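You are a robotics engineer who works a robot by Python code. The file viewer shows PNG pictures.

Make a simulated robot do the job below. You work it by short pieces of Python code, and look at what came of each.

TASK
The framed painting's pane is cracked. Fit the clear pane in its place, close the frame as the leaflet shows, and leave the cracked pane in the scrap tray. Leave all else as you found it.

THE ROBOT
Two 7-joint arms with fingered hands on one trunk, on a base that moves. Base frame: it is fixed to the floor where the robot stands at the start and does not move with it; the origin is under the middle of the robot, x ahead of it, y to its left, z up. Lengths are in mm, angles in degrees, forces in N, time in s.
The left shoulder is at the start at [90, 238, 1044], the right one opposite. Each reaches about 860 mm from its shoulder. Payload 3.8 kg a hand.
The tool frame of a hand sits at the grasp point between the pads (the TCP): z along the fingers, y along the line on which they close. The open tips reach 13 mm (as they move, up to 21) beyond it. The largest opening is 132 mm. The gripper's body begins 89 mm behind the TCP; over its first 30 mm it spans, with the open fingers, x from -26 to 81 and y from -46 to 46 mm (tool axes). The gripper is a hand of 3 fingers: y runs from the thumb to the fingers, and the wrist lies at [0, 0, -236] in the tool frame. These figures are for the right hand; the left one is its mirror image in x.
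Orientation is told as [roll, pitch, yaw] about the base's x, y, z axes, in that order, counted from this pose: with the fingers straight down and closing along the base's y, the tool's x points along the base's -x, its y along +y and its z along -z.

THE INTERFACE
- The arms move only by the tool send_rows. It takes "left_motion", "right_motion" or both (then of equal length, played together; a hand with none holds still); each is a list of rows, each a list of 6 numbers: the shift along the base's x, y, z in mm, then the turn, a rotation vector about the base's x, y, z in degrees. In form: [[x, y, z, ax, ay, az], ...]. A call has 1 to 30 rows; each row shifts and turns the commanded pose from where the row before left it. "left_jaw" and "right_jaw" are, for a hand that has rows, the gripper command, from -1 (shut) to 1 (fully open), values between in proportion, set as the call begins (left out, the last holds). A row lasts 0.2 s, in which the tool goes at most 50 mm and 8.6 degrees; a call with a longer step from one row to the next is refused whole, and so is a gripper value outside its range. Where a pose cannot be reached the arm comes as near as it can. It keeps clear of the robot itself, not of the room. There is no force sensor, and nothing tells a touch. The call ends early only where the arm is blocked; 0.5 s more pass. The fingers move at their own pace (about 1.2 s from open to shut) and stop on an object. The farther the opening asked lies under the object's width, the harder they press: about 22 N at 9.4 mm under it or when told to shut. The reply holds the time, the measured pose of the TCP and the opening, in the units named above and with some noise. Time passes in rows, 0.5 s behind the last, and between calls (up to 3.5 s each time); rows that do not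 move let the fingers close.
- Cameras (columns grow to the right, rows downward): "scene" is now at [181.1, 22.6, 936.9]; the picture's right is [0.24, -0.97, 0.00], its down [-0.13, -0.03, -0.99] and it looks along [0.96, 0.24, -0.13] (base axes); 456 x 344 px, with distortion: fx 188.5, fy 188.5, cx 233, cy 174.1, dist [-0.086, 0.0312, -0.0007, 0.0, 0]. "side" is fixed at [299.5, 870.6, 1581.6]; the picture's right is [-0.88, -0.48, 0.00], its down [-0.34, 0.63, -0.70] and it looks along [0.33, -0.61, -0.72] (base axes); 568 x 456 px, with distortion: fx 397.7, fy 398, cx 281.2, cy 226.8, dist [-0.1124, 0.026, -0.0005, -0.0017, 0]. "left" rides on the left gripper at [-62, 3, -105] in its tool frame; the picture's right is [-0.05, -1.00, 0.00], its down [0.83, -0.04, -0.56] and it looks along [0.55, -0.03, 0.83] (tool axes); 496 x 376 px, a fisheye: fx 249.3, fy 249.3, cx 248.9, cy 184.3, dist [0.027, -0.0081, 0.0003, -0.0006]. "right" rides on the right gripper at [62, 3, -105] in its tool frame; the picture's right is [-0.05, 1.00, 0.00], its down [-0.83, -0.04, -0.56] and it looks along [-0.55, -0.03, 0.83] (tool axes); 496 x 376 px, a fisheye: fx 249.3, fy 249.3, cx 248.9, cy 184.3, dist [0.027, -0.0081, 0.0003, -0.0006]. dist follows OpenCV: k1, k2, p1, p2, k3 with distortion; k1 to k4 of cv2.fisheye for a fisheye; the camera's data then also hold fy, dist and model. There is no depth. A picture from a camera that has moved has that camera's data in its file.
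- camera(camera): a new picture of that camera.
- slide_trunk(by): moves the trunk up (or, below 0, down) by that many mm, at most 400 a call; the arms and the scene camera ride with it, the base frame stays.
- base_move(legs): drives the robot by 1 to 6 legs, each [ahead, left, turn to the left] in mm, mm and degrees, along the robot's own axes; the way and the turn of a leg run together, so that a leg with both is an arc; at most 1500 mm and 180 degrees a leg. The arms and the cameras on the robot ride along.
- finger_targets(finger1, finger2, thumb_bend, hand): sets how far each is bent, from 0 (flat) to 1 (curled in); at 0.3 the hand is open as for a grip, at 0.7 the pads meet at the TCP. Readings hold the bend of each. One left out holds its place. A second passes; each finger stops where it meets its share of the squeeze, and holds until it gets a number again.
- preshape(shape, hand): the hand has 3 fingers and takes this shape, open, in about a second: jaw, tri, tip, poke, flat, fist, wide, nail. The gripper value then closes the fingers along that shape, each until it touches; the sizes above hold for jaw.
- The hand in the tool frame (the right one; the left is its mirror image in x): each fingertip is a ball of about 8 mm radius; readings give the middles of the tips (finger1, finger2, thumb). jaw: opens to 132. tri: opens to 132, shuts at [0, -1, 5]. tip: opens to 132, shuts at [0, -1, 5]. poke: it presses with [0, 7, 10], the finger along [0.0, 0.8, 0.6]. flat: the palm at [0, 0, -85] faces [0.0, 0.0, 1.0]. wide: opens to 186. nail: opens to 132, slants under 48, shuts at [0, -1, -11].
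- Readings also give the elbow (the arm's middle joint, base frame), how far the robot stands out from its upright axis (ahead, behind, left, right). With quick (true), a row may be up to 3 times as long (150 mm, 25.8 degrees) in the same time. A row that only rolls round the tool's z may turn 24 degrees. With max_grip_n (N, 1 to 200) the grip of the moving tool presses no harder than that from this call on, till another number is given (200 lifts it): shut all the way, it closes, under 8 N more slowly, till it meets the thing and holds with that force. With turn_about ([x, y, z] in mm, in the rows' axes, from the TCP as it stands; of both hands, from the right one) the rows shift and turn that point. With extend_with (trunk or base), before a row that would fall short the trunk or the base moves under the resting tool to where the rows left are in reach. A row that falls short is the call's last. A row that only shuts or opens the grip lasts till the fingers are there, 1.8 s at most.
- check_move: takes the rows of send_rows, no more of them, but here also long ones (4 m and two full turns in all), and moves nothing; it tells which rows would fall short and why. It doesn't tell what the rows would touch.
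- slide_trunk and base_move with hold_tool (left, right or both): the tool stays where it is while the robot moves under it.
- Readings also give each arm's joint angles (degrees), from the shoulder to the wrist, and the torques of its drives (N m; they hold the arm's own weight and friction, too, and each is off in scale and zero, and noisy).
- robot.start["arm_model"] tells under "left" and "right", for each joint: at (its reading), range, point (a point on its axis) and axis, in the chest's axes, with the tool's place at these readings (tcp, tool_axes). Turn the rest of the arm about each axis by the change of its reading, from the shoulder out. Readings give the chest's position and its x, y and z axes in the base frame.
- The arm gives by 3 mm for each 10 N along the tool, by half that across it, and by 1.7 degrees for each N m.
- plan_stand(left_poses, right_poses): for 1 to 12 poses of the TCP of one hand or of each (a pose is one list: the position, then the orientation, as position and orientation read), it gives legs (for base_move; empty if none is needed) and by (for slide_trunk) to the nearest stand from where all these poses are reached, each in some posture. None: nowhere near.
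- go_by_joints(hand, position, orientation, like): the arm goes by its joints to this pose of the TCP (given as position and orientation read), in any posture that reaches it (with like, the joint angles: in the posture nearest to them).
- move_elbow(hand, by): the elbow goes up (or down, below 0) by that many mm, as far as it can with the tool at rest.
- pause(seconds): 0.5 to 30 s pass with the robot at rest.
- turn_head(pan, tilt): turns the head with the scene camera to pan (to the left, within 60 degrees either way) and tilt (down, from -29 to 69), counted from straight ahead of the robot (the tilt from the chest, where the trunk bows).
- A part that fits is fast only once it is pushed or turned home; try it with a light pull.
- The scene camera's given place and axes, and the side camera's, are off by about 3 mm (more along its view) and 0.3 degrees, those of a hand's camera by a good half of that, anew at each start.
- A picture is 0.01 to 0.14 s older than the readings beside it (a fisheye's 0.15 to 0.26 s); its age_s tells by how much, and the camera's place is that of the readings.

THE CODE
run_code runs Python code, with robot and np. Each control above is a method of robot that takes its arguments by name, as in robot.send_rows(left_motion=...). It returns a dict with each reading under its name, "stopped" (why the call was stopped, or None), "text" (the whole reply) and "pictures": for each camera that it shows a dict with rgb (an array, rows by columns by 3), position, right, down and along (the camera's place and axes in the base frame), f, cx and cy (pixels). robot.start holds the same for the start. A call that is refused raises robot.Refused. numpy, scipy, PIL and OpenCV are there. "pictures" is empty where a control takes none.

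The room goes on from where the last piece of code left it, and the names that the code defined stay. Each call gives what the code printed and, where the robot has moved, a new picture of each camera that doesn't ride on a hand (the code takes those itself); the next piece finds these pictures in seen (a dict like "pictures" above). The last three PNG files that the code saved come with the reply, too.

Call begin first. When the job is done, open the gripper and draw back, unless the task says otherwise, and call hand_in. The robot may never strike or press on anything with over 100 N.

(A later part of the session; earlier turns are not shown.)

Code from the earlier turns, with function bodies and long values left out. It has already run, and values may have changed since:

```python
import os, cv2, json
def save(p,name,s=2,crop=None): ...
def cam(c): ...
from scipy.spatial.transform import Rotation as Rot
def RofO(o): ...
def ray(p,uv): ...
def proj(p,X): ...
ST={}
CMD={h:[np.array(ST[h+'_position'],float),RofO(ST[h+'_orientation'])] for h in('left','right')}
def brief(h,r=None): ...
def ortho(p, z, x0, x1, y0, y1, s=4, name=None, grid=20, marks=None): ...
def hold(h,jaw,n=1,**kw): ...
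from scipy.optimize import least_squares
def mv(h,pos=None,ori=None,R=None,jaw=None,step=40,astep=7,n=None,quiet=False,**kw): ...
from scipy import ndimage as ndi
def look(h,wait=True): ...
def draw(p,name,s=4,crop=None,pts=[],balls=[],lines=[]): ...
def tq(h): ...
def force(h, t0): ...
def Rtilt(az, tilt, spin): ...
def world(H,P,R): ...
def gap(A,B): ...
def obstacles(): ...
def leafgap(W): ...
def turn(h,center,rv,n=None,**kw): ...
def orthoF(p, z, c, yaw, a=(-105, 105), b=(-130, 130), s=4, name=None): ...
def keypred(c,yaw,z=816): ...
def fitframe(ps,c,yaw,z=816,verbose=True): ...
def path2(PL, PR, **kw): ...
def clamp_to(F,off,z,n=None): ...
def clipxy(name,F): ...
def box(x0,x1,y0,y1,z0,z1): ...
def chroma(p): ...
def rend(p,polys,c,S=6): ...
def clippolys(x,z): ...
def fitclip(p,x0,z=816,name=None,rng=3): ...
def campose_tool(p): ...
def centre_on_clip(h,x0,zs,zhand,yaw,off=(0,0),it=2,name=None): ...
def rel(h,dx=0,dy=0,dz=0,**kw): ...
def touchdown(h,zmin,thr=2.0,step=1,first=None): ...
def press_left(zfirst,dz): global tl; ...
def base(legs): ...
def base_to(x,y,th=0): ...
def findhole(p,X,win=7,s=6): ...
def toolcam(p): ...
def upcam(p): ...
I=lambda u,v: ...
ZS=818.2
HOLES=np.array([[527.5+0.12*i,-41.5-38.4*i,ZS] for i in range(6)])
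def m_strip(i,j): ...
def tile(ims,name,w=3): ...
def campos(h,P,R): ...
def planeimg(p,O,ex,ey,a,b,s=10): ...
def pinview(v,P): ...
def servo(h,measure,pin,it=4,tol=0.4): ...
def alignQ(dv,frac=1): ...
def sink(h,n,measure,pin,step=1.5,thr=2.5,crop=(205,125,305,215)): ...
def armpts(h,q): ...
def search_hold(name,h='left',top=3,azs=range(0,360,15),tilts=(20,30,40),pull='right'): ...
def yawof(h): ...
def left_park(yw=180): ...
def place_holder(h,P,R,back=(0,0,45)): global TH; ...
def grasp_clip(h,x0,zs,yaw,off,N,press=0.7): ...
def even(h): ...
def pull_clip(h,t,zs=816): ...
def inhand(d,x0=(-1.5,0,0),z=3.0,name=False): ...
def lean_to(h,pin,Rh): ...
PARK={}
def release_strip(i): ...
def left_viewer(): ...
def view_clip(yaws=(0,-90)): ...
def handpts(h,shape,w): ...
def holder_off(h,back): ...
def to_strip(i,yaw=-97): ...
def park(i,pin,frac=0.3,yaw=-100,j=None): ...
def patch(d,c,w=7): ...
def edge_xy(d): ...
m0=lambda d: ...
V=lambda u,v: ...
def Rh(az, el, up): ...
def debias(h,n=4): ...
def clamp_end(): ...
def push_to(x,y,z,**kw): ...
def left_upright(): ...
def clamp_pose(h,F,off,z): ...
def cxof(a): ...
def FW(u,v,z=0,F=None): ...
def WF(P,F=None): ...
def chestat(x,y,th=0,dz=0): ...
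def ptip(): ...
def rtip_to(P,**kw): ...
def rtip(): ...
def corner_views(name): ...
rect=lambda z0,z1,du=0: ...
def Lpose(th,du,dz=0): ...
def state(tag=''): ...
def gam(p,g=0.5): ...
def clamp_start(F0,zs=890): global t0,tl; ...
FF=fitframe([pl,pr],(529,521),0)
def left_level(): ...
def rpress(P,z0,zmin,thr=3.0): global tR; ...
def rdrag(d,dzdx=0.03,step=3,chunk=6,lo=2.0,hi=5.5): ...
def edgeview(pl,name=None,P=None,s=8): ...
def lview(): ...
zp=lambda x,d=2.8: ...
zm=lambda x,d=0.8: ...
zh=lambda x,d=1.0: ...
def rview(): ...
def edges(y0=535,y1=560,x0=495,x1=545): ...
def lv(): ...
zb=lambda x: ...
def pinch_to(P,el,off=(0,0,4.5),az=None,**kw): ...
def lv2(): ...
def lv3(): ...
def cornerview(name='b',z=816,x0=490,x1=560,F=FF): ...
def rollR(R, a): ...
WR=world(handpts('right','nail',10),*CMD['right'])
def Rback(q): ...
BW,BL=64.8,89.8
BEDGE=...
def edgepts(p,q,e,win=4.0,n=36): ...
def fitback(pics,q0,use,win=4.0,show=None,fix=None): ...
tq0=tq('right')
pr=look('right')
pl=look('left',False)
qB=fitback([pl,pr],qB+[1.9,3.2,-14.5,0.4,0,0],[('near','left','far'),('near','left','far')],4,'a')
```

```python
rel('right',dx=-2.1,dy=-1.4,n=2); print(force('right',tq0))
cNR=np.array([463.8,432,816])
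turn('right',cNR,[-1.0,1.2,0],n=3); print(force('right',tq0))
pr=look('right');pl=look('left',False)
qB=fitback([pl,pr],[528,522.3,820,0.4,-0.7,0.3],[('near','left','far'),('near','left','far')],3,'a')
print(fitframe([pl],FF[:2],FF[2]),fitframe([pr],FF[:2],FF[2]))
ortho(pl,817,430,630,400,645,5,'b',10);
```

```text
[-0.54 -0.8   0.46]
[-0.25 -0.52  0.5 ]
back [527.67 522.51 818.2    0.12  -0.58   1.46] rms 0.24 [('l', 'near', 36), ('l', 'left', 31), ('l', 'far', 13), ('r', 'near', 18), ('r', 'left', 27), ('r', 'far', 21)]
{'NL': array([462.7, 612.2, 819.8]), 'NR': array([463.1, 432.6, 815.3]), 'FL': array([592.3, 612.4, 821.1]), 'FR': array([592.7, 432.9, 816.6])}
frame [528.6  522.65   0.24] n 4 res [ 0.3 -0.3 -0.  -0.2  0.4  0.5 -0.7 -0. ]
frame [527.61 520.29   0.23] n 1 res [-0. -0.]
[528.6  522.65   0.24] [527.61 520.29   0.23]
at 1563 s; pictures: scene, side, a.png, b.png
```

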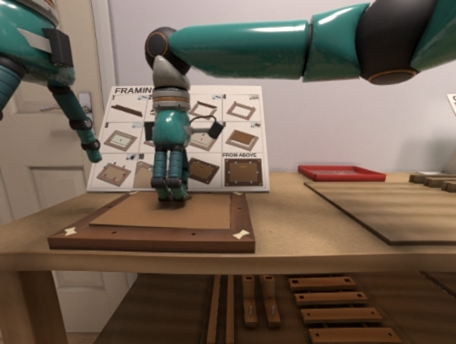

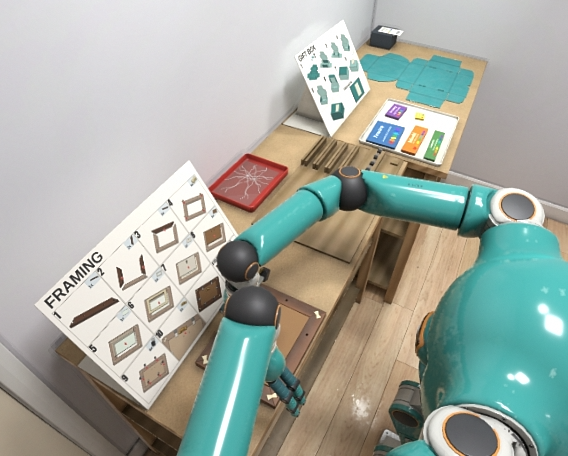

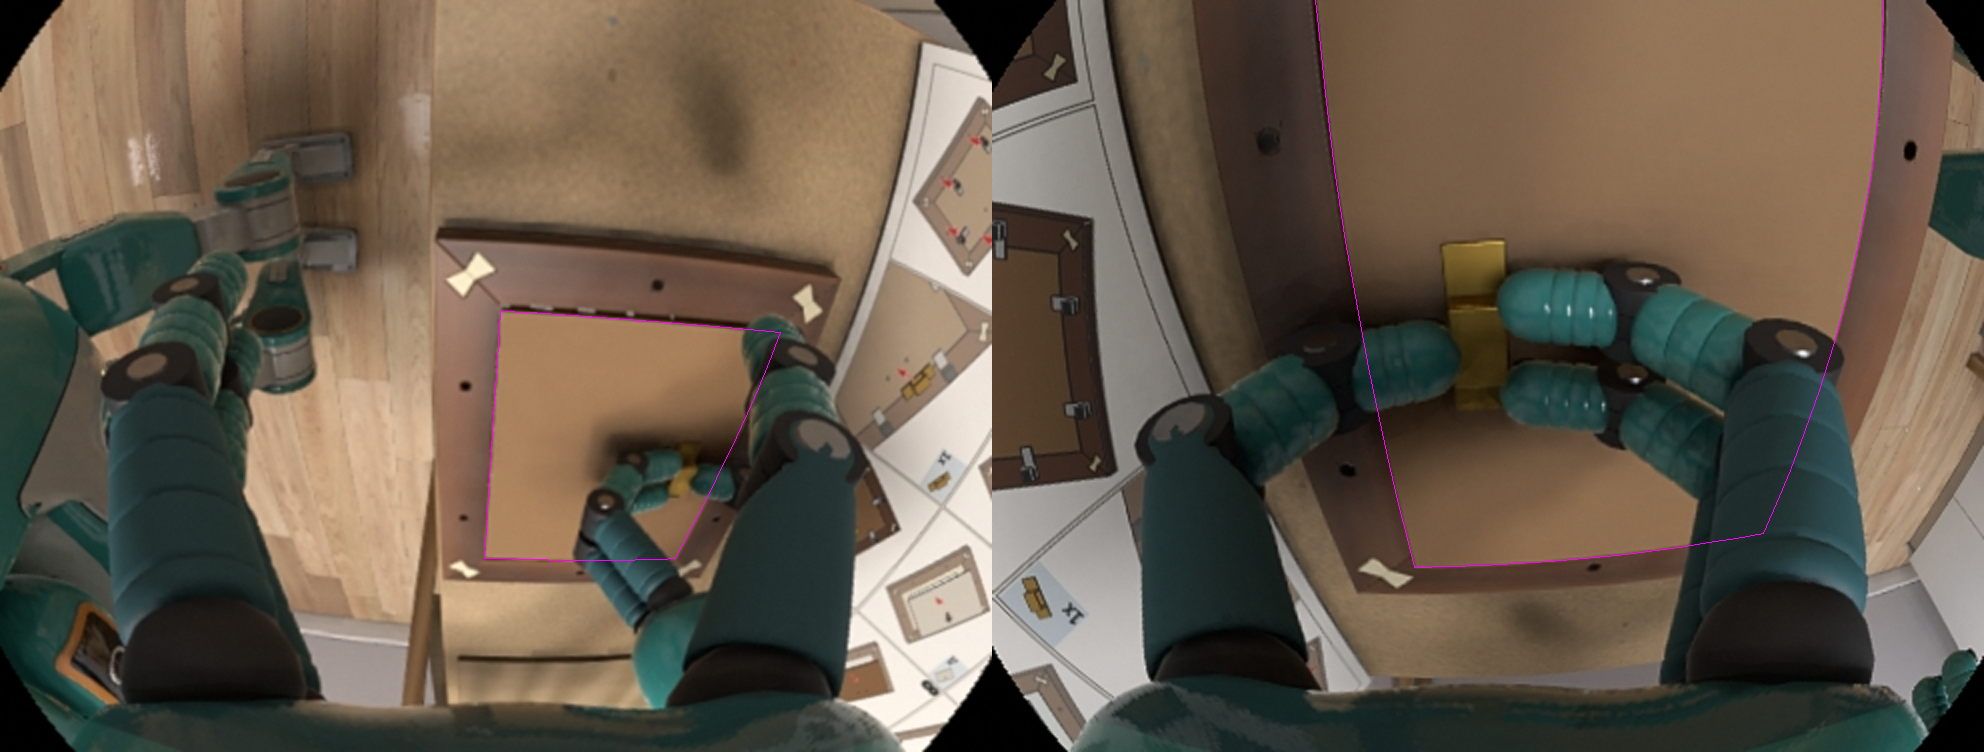

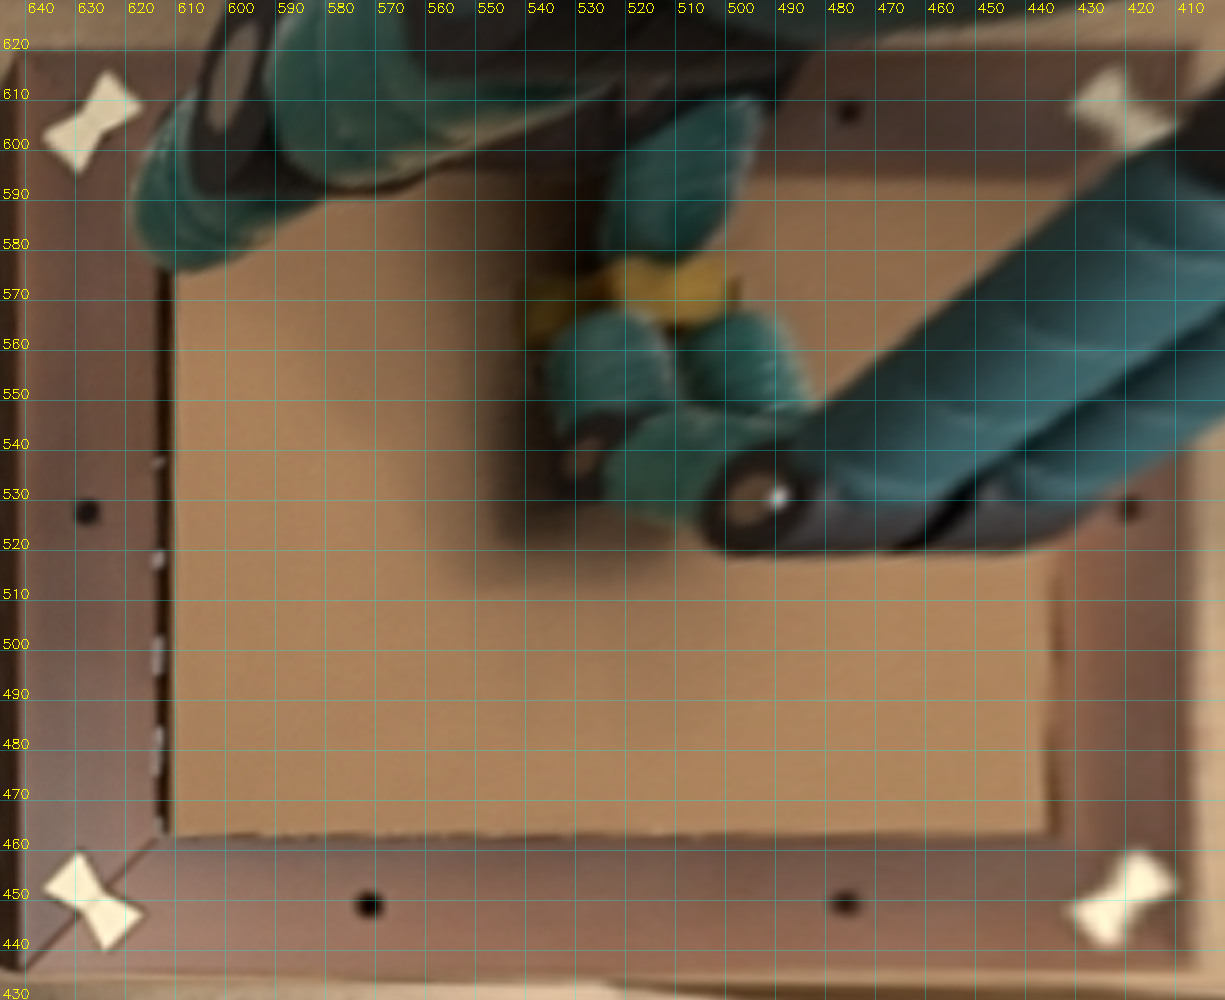

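```python
rel('right',dx=0.3)
turn('right',[528,432,816],[-0.8,0,0],n=2); print(force('right',tq0),ST['right_position'],ST['right_orientation'])
t_=touchdown('right',CMD['right'][0][2]-4,thr=2.5)
pr=look('right');pl=look('left',False)
qB=fitback([pl,pr],[528,522.3,816,0.2,0,0.0],[('near','left','far'),('near','left','far')],3,'a')
ortho(pl,816,430,630,400,645,5,'b',10);
```

```text
[ 0.14  0.44 -0.62] [562.4, 523.2, 815.4] [1.2, 1.9, 90.4]
  z 814.6 read 814.8 f 0.4
  z 813.6 read 814.8 f -0.1
  z 812.6 read 812.1 f 0.4
  z 811.6 read 812.0 f -2.6
back [528.01 522.05 815.04   0.16   0.26  -0.2 ] rms 0.13 [('l', 'near', 36), ('l', 'left', 32), ('l', 'far', 14), ('r', 'near', 18), ('r', 'left', 27), ('r', 'far', 19)]
{'NL': array([463. , 611.7, 815. ]), 'NR': array([463.5, 432.1, 815.6]), 'FL': array([592.6, 612. , 814.4]), 'FR': array([593.1, 432.4, 815. ])}
at 1566 s; pictures: scene, side, a.png, b.png
```

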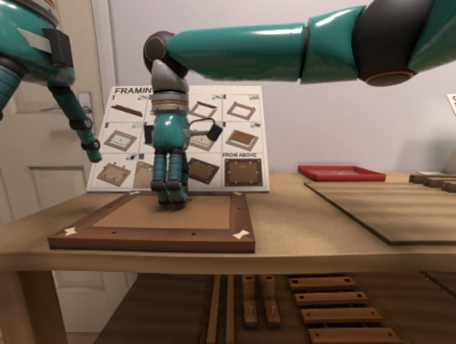

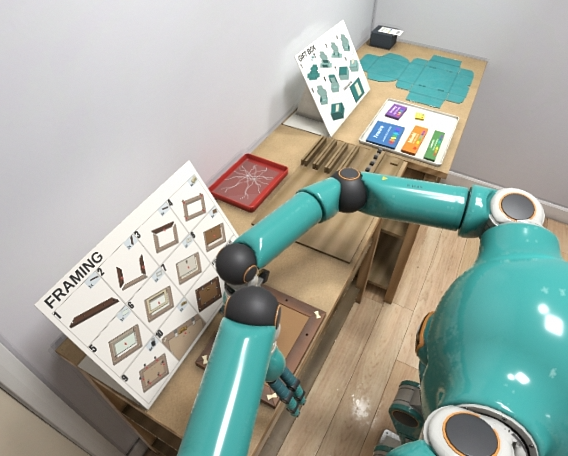

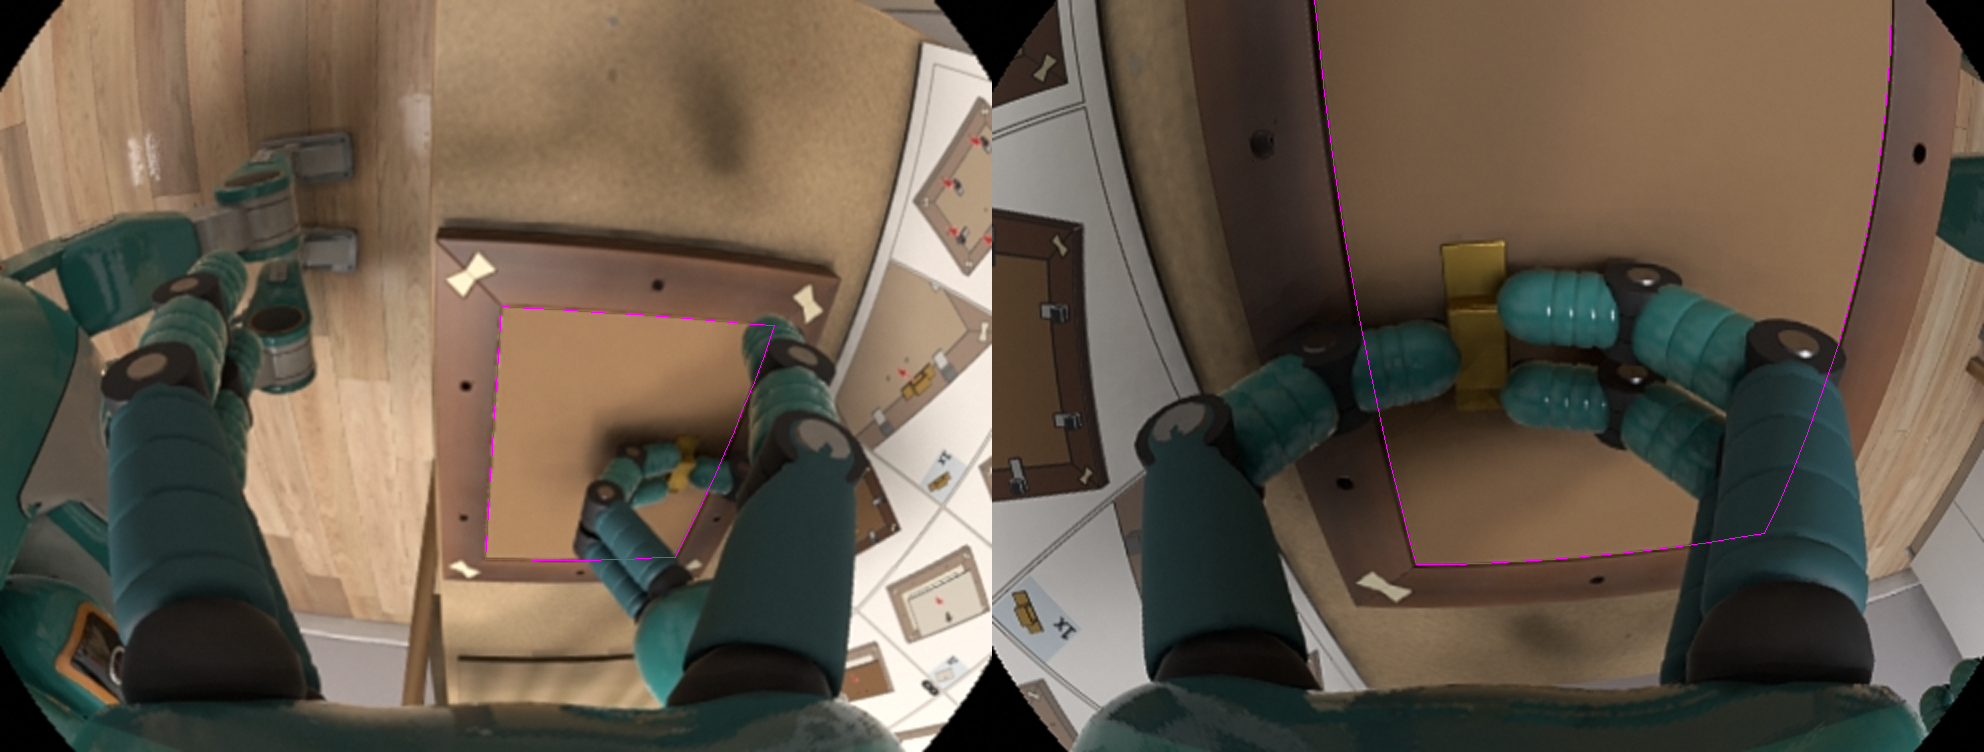

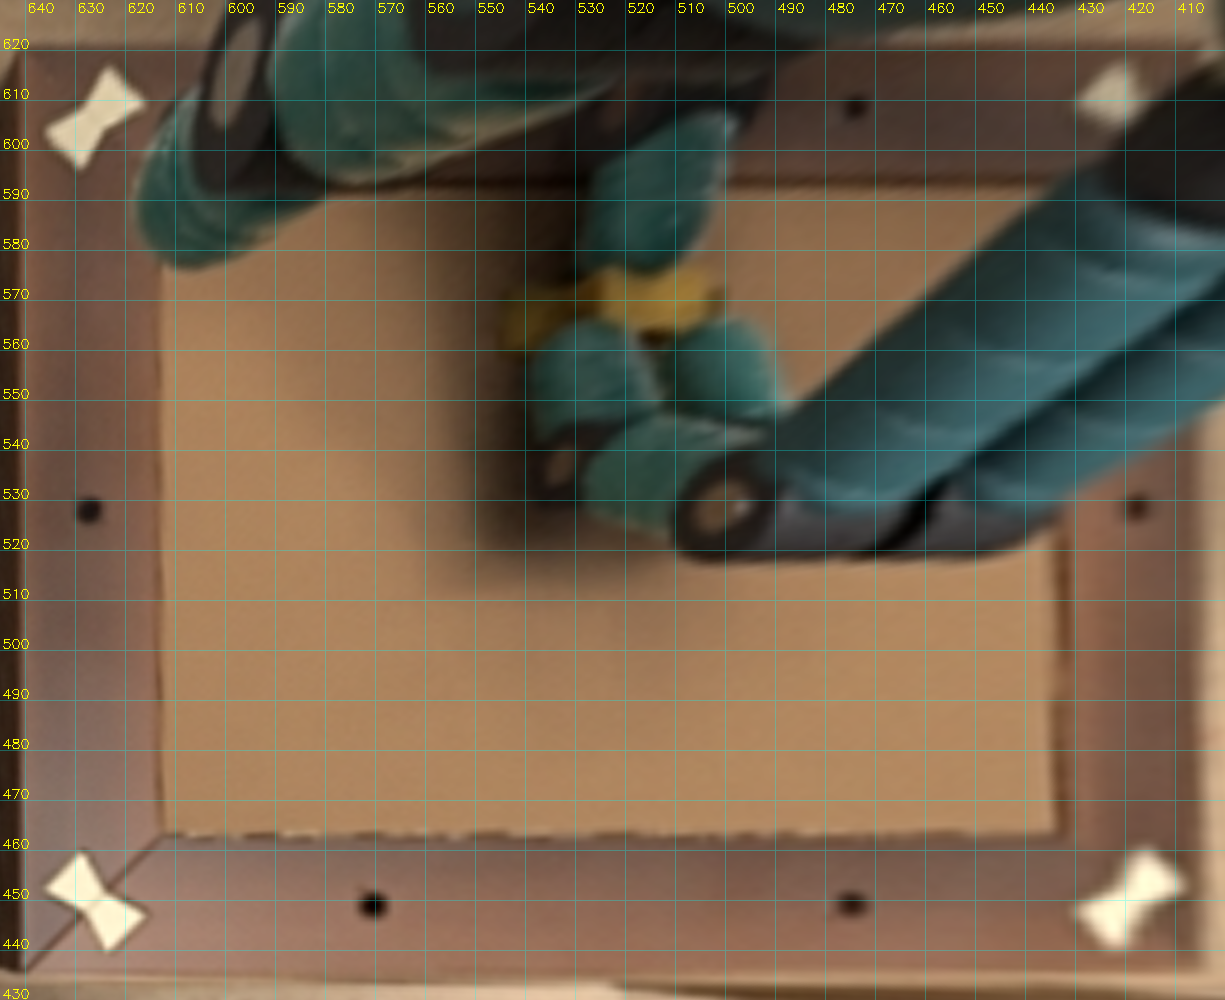

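```python
rel('right',dz=1.2)
hold('right',-0.7,2); hold('right',-0.55,1)
rel('right',dz=12,step=4)
mv('right',[530,521,900],[0,0,90],step=20)
pr=look('right');pl=look('left',False)
print(fitframe([pl],FF[:2],FF[2]),fitframe([pr],FF[:2],FF[2]))
save(pr,'a',3); save(cam('scene'),'b',6,(30,150,280,270))
```

```text
right pos [529.9, 520.2, 900.6] ori [0.0, 0.3, 89.9] w 28.1 err [-0.1 -0.8  0.6] stop None
frame [528.23 522.45   0.13] n 4 res [-0.  -0.1 -0.1 -0.2  0.4  0.1 -0.2  0.2]
frame [528.29 521.23   0.27] n 1 res [0. 0.]
[528.23 522.45   0.13] [528.29 521.23   0.27]
at 1572 s; pictures: scene, side, a.png, b.png
```

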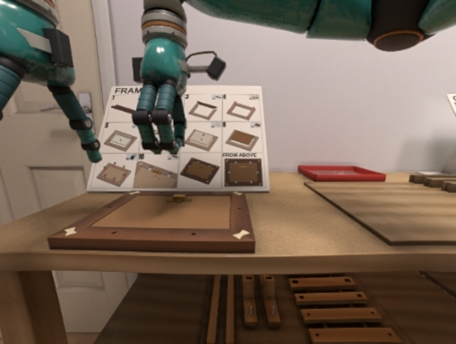

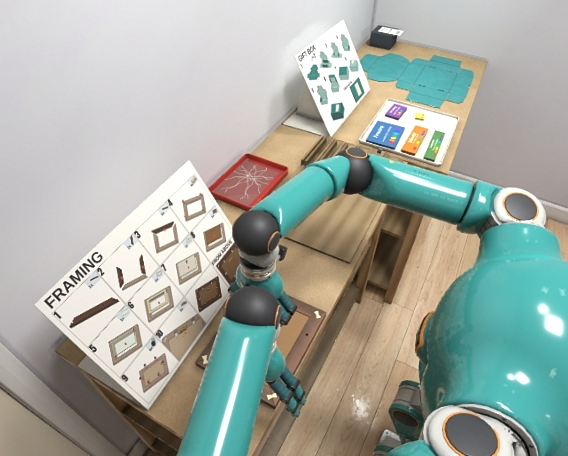

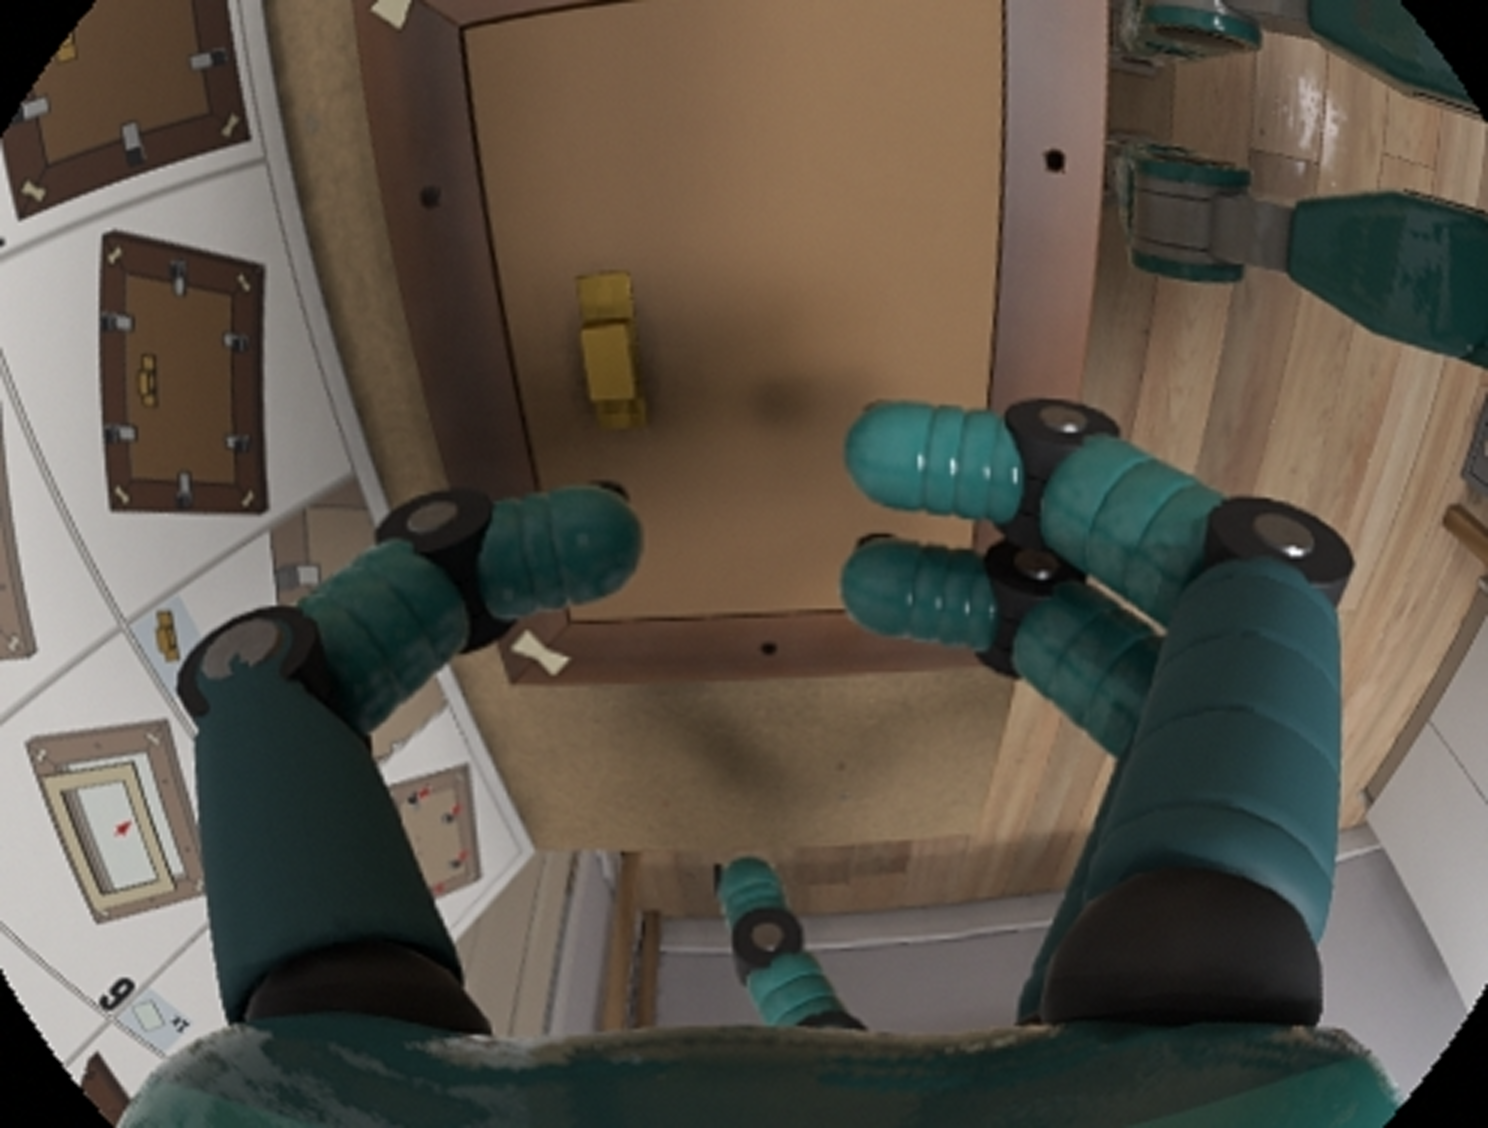

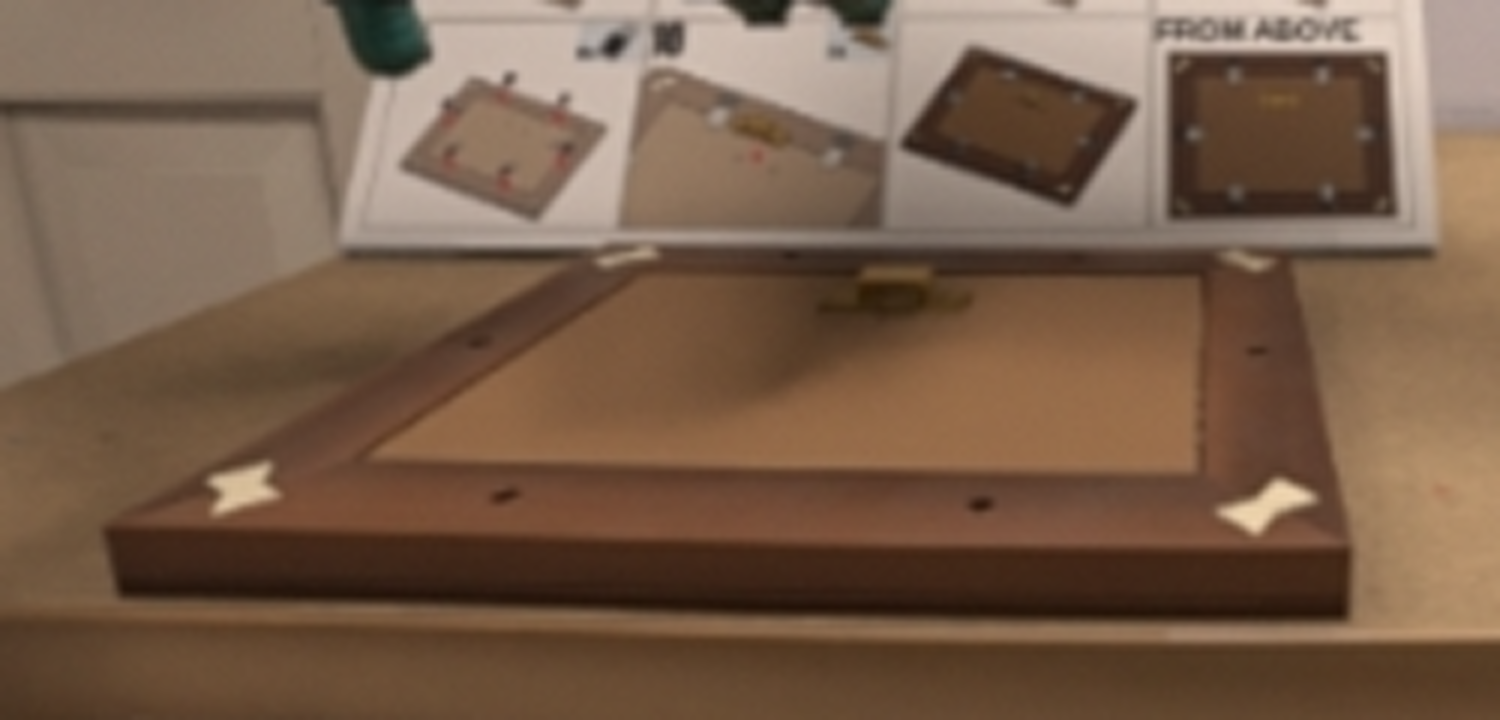

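```python
FF[:]=[528.25,521.6,0.2]
mv('right',[520,300,930],[0,0,45],step=35,quiet=True,jaw=-0.62)
mv('right',[527,-44,880],[0,0,-89],step=35)
print(ST['right_joint angles'])
mv('left',[460,645,930],quiet=True)
left_viewer(); brief('left')
debias('right')
mv('right',[527,-44,850],[0,0,-89],step=15)
pr=look('right'); save(pr,'a',3)
x_,e_,_=fitclip(pr,PARK[0],ZS,name='b'); print(x_,e_)
```

```text
right pos [526.2, -43.3, 879.7] ori [-0.2, 0.0, -89.3] w 23.8 err [-0.8  0.7 -0.3] stop None
[91.2, 106.3, -62.4, 99.3, 104.2, -86.4, 17.3]
left pos [470.3, 481.2, 899.3] ori [1.4, -85.1, -91.3] w 184.9 err [ 0.3  1.2 -0.7] stop None
right bias [-1.18  0.32  0.33]
right pos [527.6, -43.3, 849.5] ori [-0.1, 0.0, -89.1] w 23.8 err [ 0.6  0.7 -0.5] stop None
[526.36 -45.1  -89.42] 0.063342996371225
at 1592 s; pictures: scene, side, a.png, b.png
```

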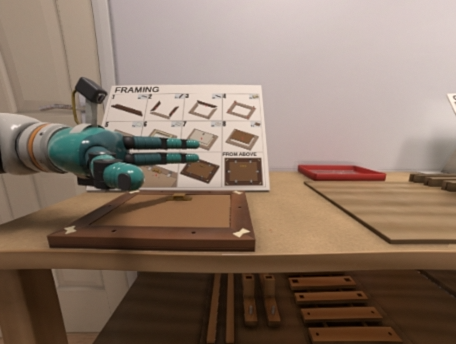

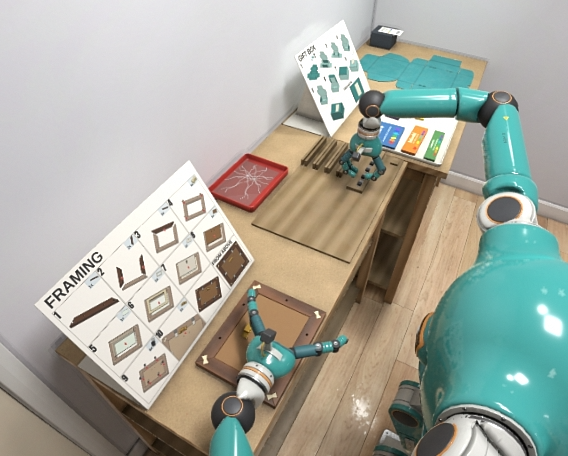

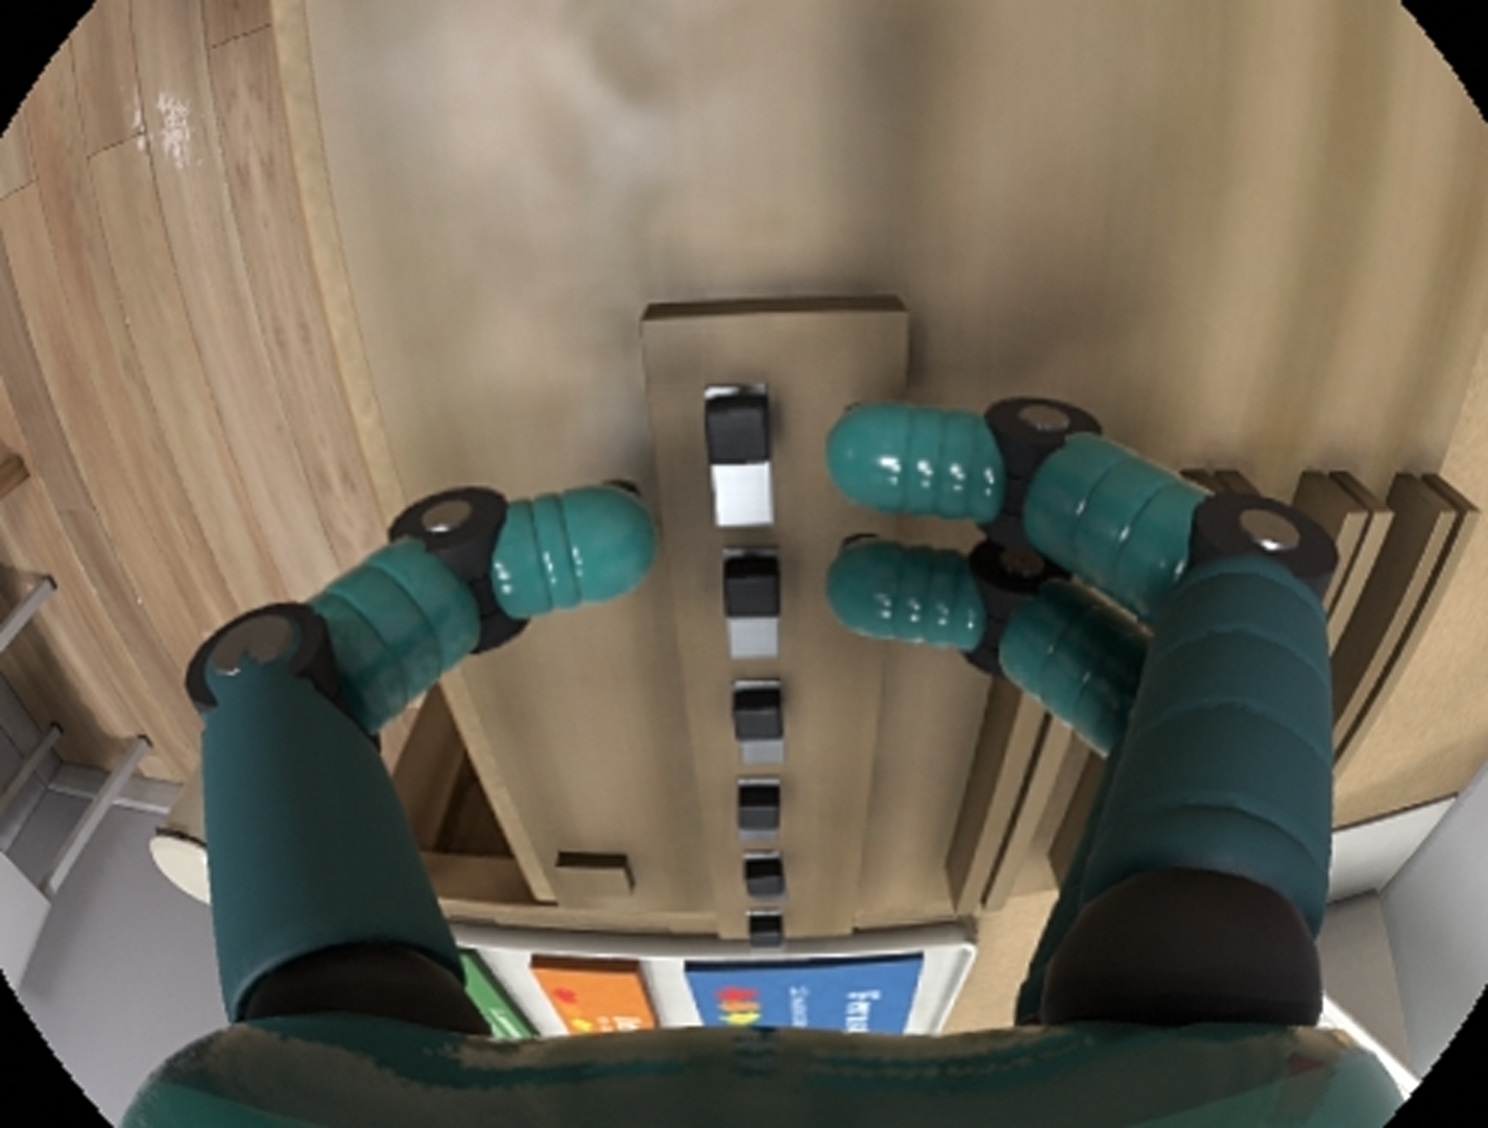

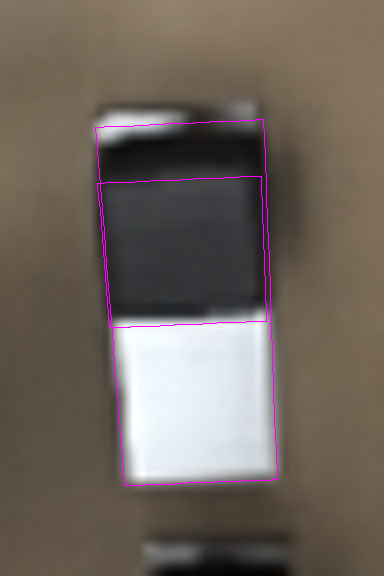

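```python
prs=[pr]
for yy in(-100,-150):
    mv('right',[527,yy,850],step=20,quiet=True); prs.append(look('right'))
def clipz(pa,pb,x0):
    out=[]
    for z in(ZS,ZS+5):
        a1=fitclip(pa,x0,z,name=False,rng=4.5);b1=fitclip(pb,x0,z,name=False,rng=4.5);out.append((z,a1[0],b1[0],a1[1],b1[1]))
    d0=out[0][1][1]-out[0][2][1];d1=out[1][1][1]-out[1][2][1];t=d0/(d0-d1)
    print('z',ZS+5*t,'xy',out[0][1]*(1-t)+out[1][1]*t,[np.round(o[3:],3) for o in out])
clipz(prs[0],prs[1],PARK[0]); clipz(prs[0],prs[2],PARK[1]); clipz(prs[1],prs[2],PARK[2])
tile([draw(p,None,2) for p in prs[1:]],'a',2)
```

```text
z 822.5909642094023 xy [526.47 -42.97 -89.33] [array([0.06, 0.05]), array([0.07, 0.07])]
Traceback (most recent call last):
  File "code228", line 10, in <module>
    clipz(prs[0],prs[1],PARK[0]); clipz(prs[0],prs[2],PARK[1]); clipz(prs[1],prs[2],PARK[2])
                                  ~~~~~^^^^^^^^^^^^^^^^^^^^^^^
  File "code228", line 7, in clipz
    a1=fitclip(pa,x0,z,name=False,rng=4.5);b1=fitclip(pb,x0,z,name=False,rng=4.5);out.append((z,a1[0],b1[0],a1[1],b1[1]))
                                              ~~~~~~~^^^^^^^^^^^^^^^^^^^^^^^^^^^^
  File "code47", line 21, in fitclip
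    bg=np.percentile(ch[ok&(m0<.1)],25);fg=np.median(ch[ok&(m0>.9)])
                        ~~^^~~~~~~
ValueError: operands could not be broadcast together with shapes (0,52) (83,52)
at 1595 s; pictures: scene, side
```

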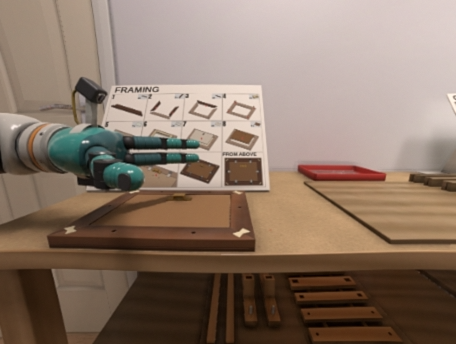

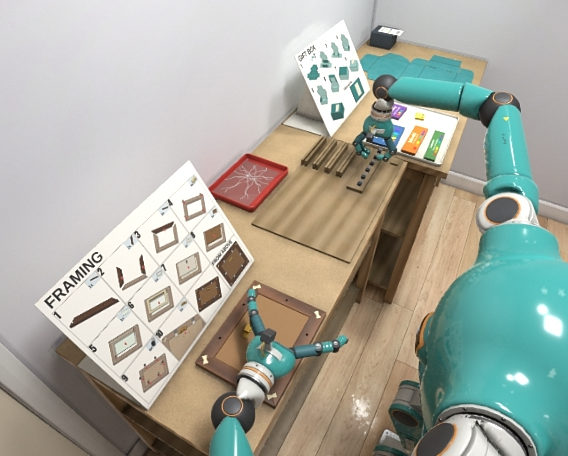

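```python
for a1,b1,k in[(0,1,1),(1,2,2),(1,2,3)]:
    try: clipz(prs[a1],prs[b1],PARK[k])
    except Exception as ex: print(k,ex)
mv('right',[500,-80,880],step=20,quiet=True)
mv('right',[500,-80,860],R=Rtilt(180,35,0),quiet=True)
pr=look('right'); save(pr,'a',3)
save(cam('scene'),'b',2)
```

```text
z 822.42790200836 xy [527.85 -79.19 -90.63] [array([0.37, 0.05]), array([0.26, 0.05])]
z 818.6463692660034 xy [ 527.59 -120.17  -87.2 ] [array([0.12, 0.01]), array([0.11, 0.04])]
z 818.16619534124 xy [ 526.72 -159.01  -92.45] [array([0.33, 0.07]), array([0.27, 0.06])]
at 1601 s; pictures: scene, side, a.png, b.png
```

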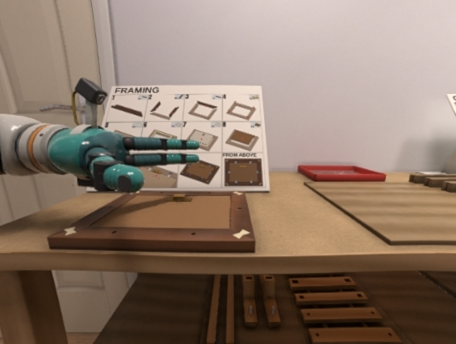

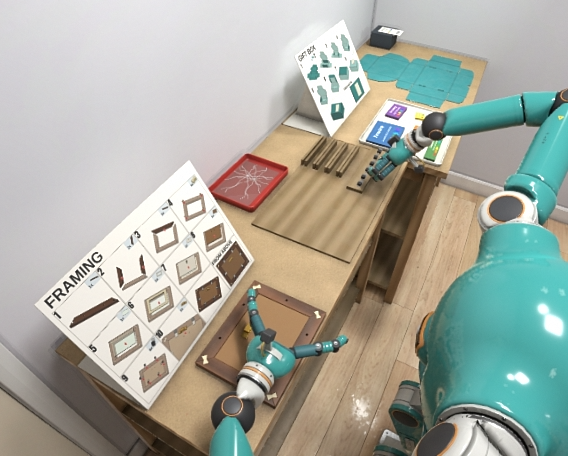

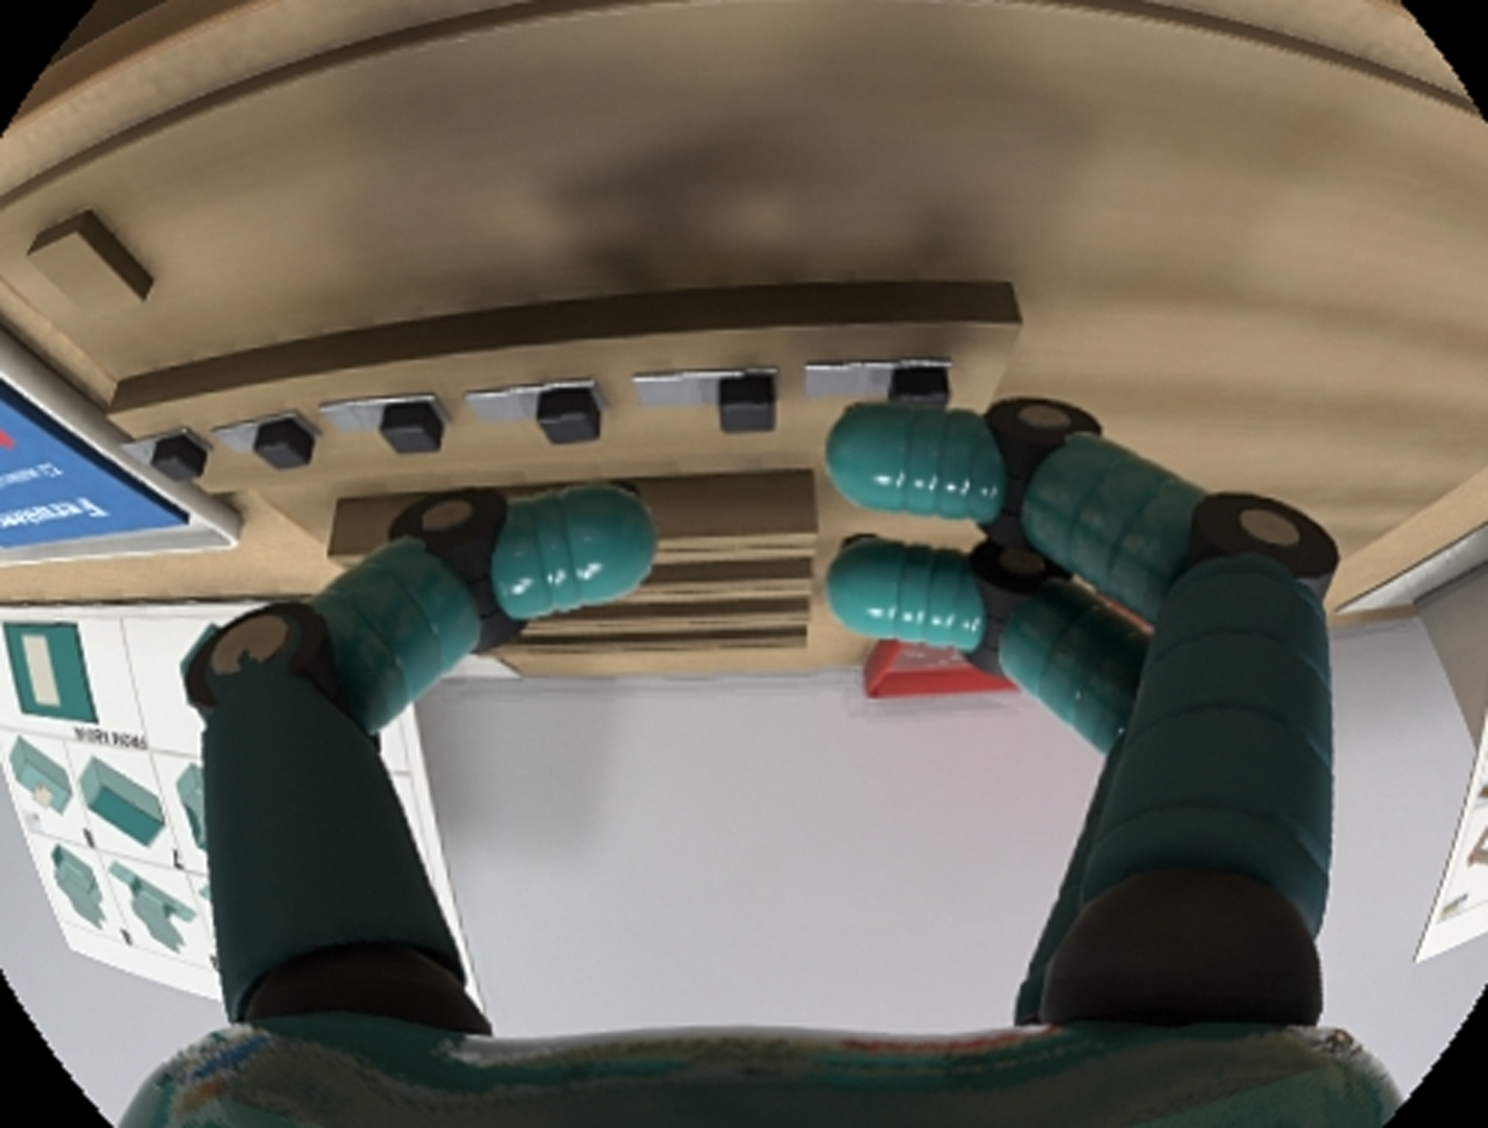

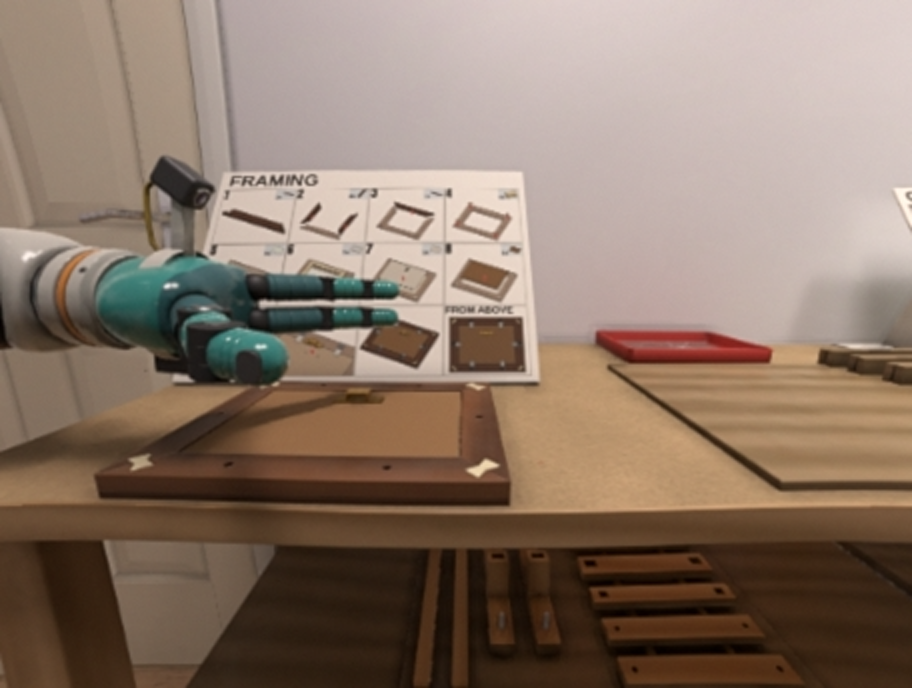

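```python
mv('right',[510,-60,885],[0,0,-89],quiet=True)
mv('right',[527,-44,850],[0,0,-89],quiet=True,step=15)
xc,tg=grasp_clip('right',[526.5,-44,-89],ZS,-89,(1.5,0),6)
d0=look('right')
rel('right',dz=8,step=2);rel('right',dz=14,step=4); print(ST['right_width'],ST['right_fingertips'])
d1=look('right'); xi,im_=inhand(d1,name=None)
tile([draw(d0,None,6,(195,110,305,230)),draw(d1,None,6,(195,110,305,230))],'a',2)
```

```text
clip [526.68 -45.05 -88.91] fit 0.035 delta [-0.81 -2.33] z 823.5
  clip [526.16 -45.64 -88.7 ] fit 0.050 delta [-0.81  0.52] z 824.1
  clip [526.42 -44.85 -89.25] fit 0.035 delta [0.34 0.87] z 823.2
  clip [526.58 -44.18 -89.14] fit 0.041 delta [0.33 0.17] z 822.8
  z 817.7 read 818.2 f -0.2
  z 816.7 read 817.0 f -0.1
  z 815.7 read 816.9 f -2.4
grip 9.8 [[12.6, 12.9, -11.0], [-11.6, 10.7, -11.0], [0.4, -12.6, -12.7]]
8.1 [[12.6, 12.9, -11.0], [-11.6, 10.7, -11.0], [0.1, -13.1, -12.7]]
  in hand [-1.26 -0.19 -7.22] fit 0.139
at 1616 s; pictures: scene, side, a.png
```

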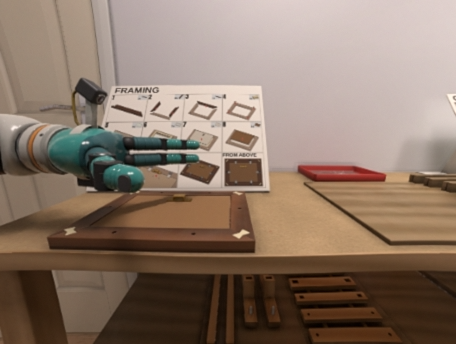

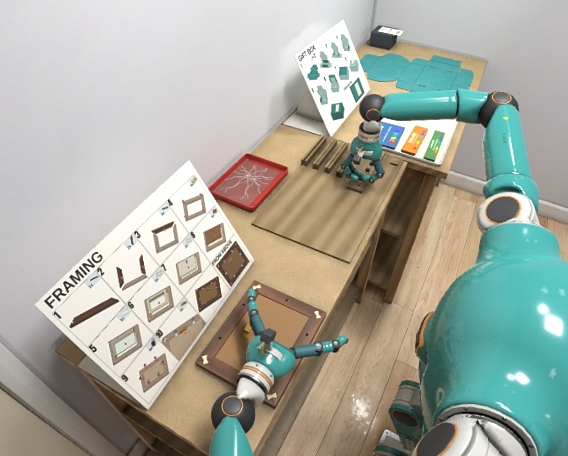

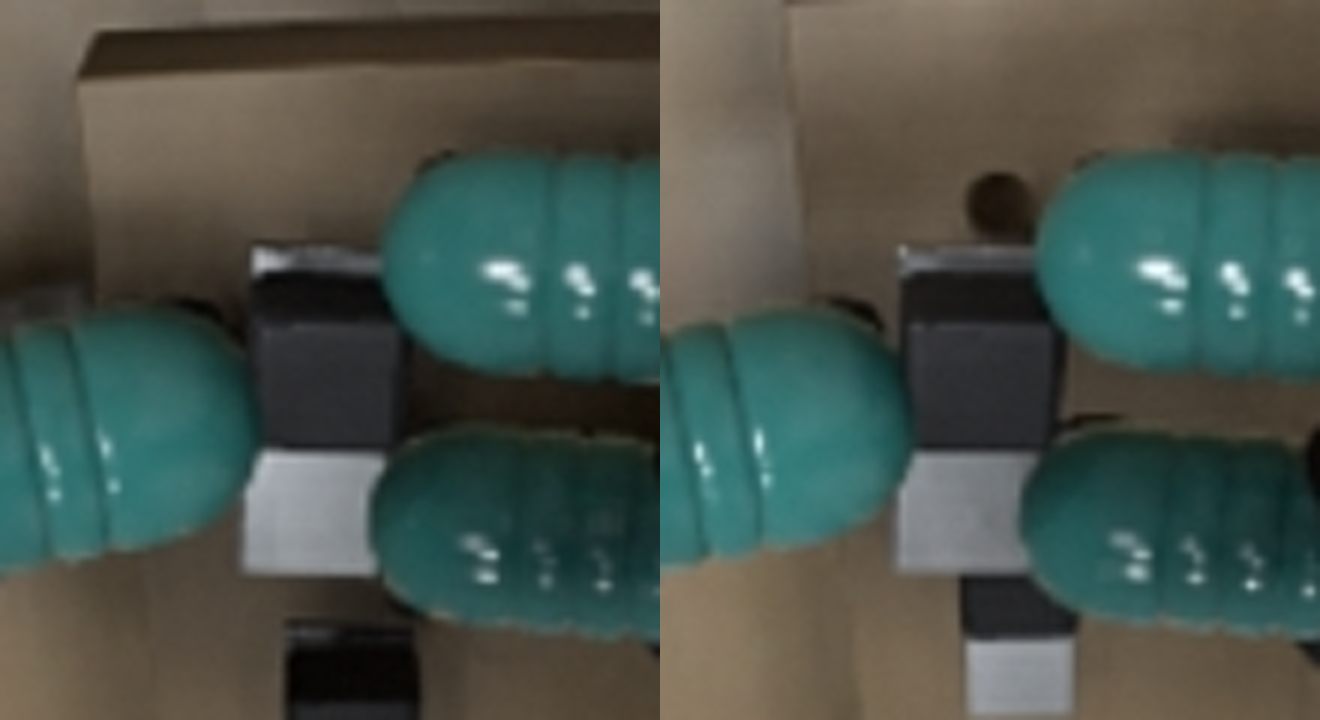

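```python
print(findhole(d1,HOLES[0]),HOLES[0])
mv('right',[520,-20,900],step=20,quiet=True)
mv('right',[473,300,975],step=35,quiet=True)
vv=view_clip((-90,0))
xi,_=inhand(vv[-1][1])
save(vv[-1][0],'a',3)
```

```text
(array([527.61, -43.32, 818.2 ]), np.float64(6.983705901337988)) [527.1 -41.2 818.2]
yaw -90 right of picture in tool-up [-0.01 -1.   -0.  ]
yaw 0 right of picture in tool-up [-1. -0. -0.]
  in hand [-2.17 -0.04 -8.17] fit 0.015
at 1626 s; pictures: scene, side, b.png, a.png
```

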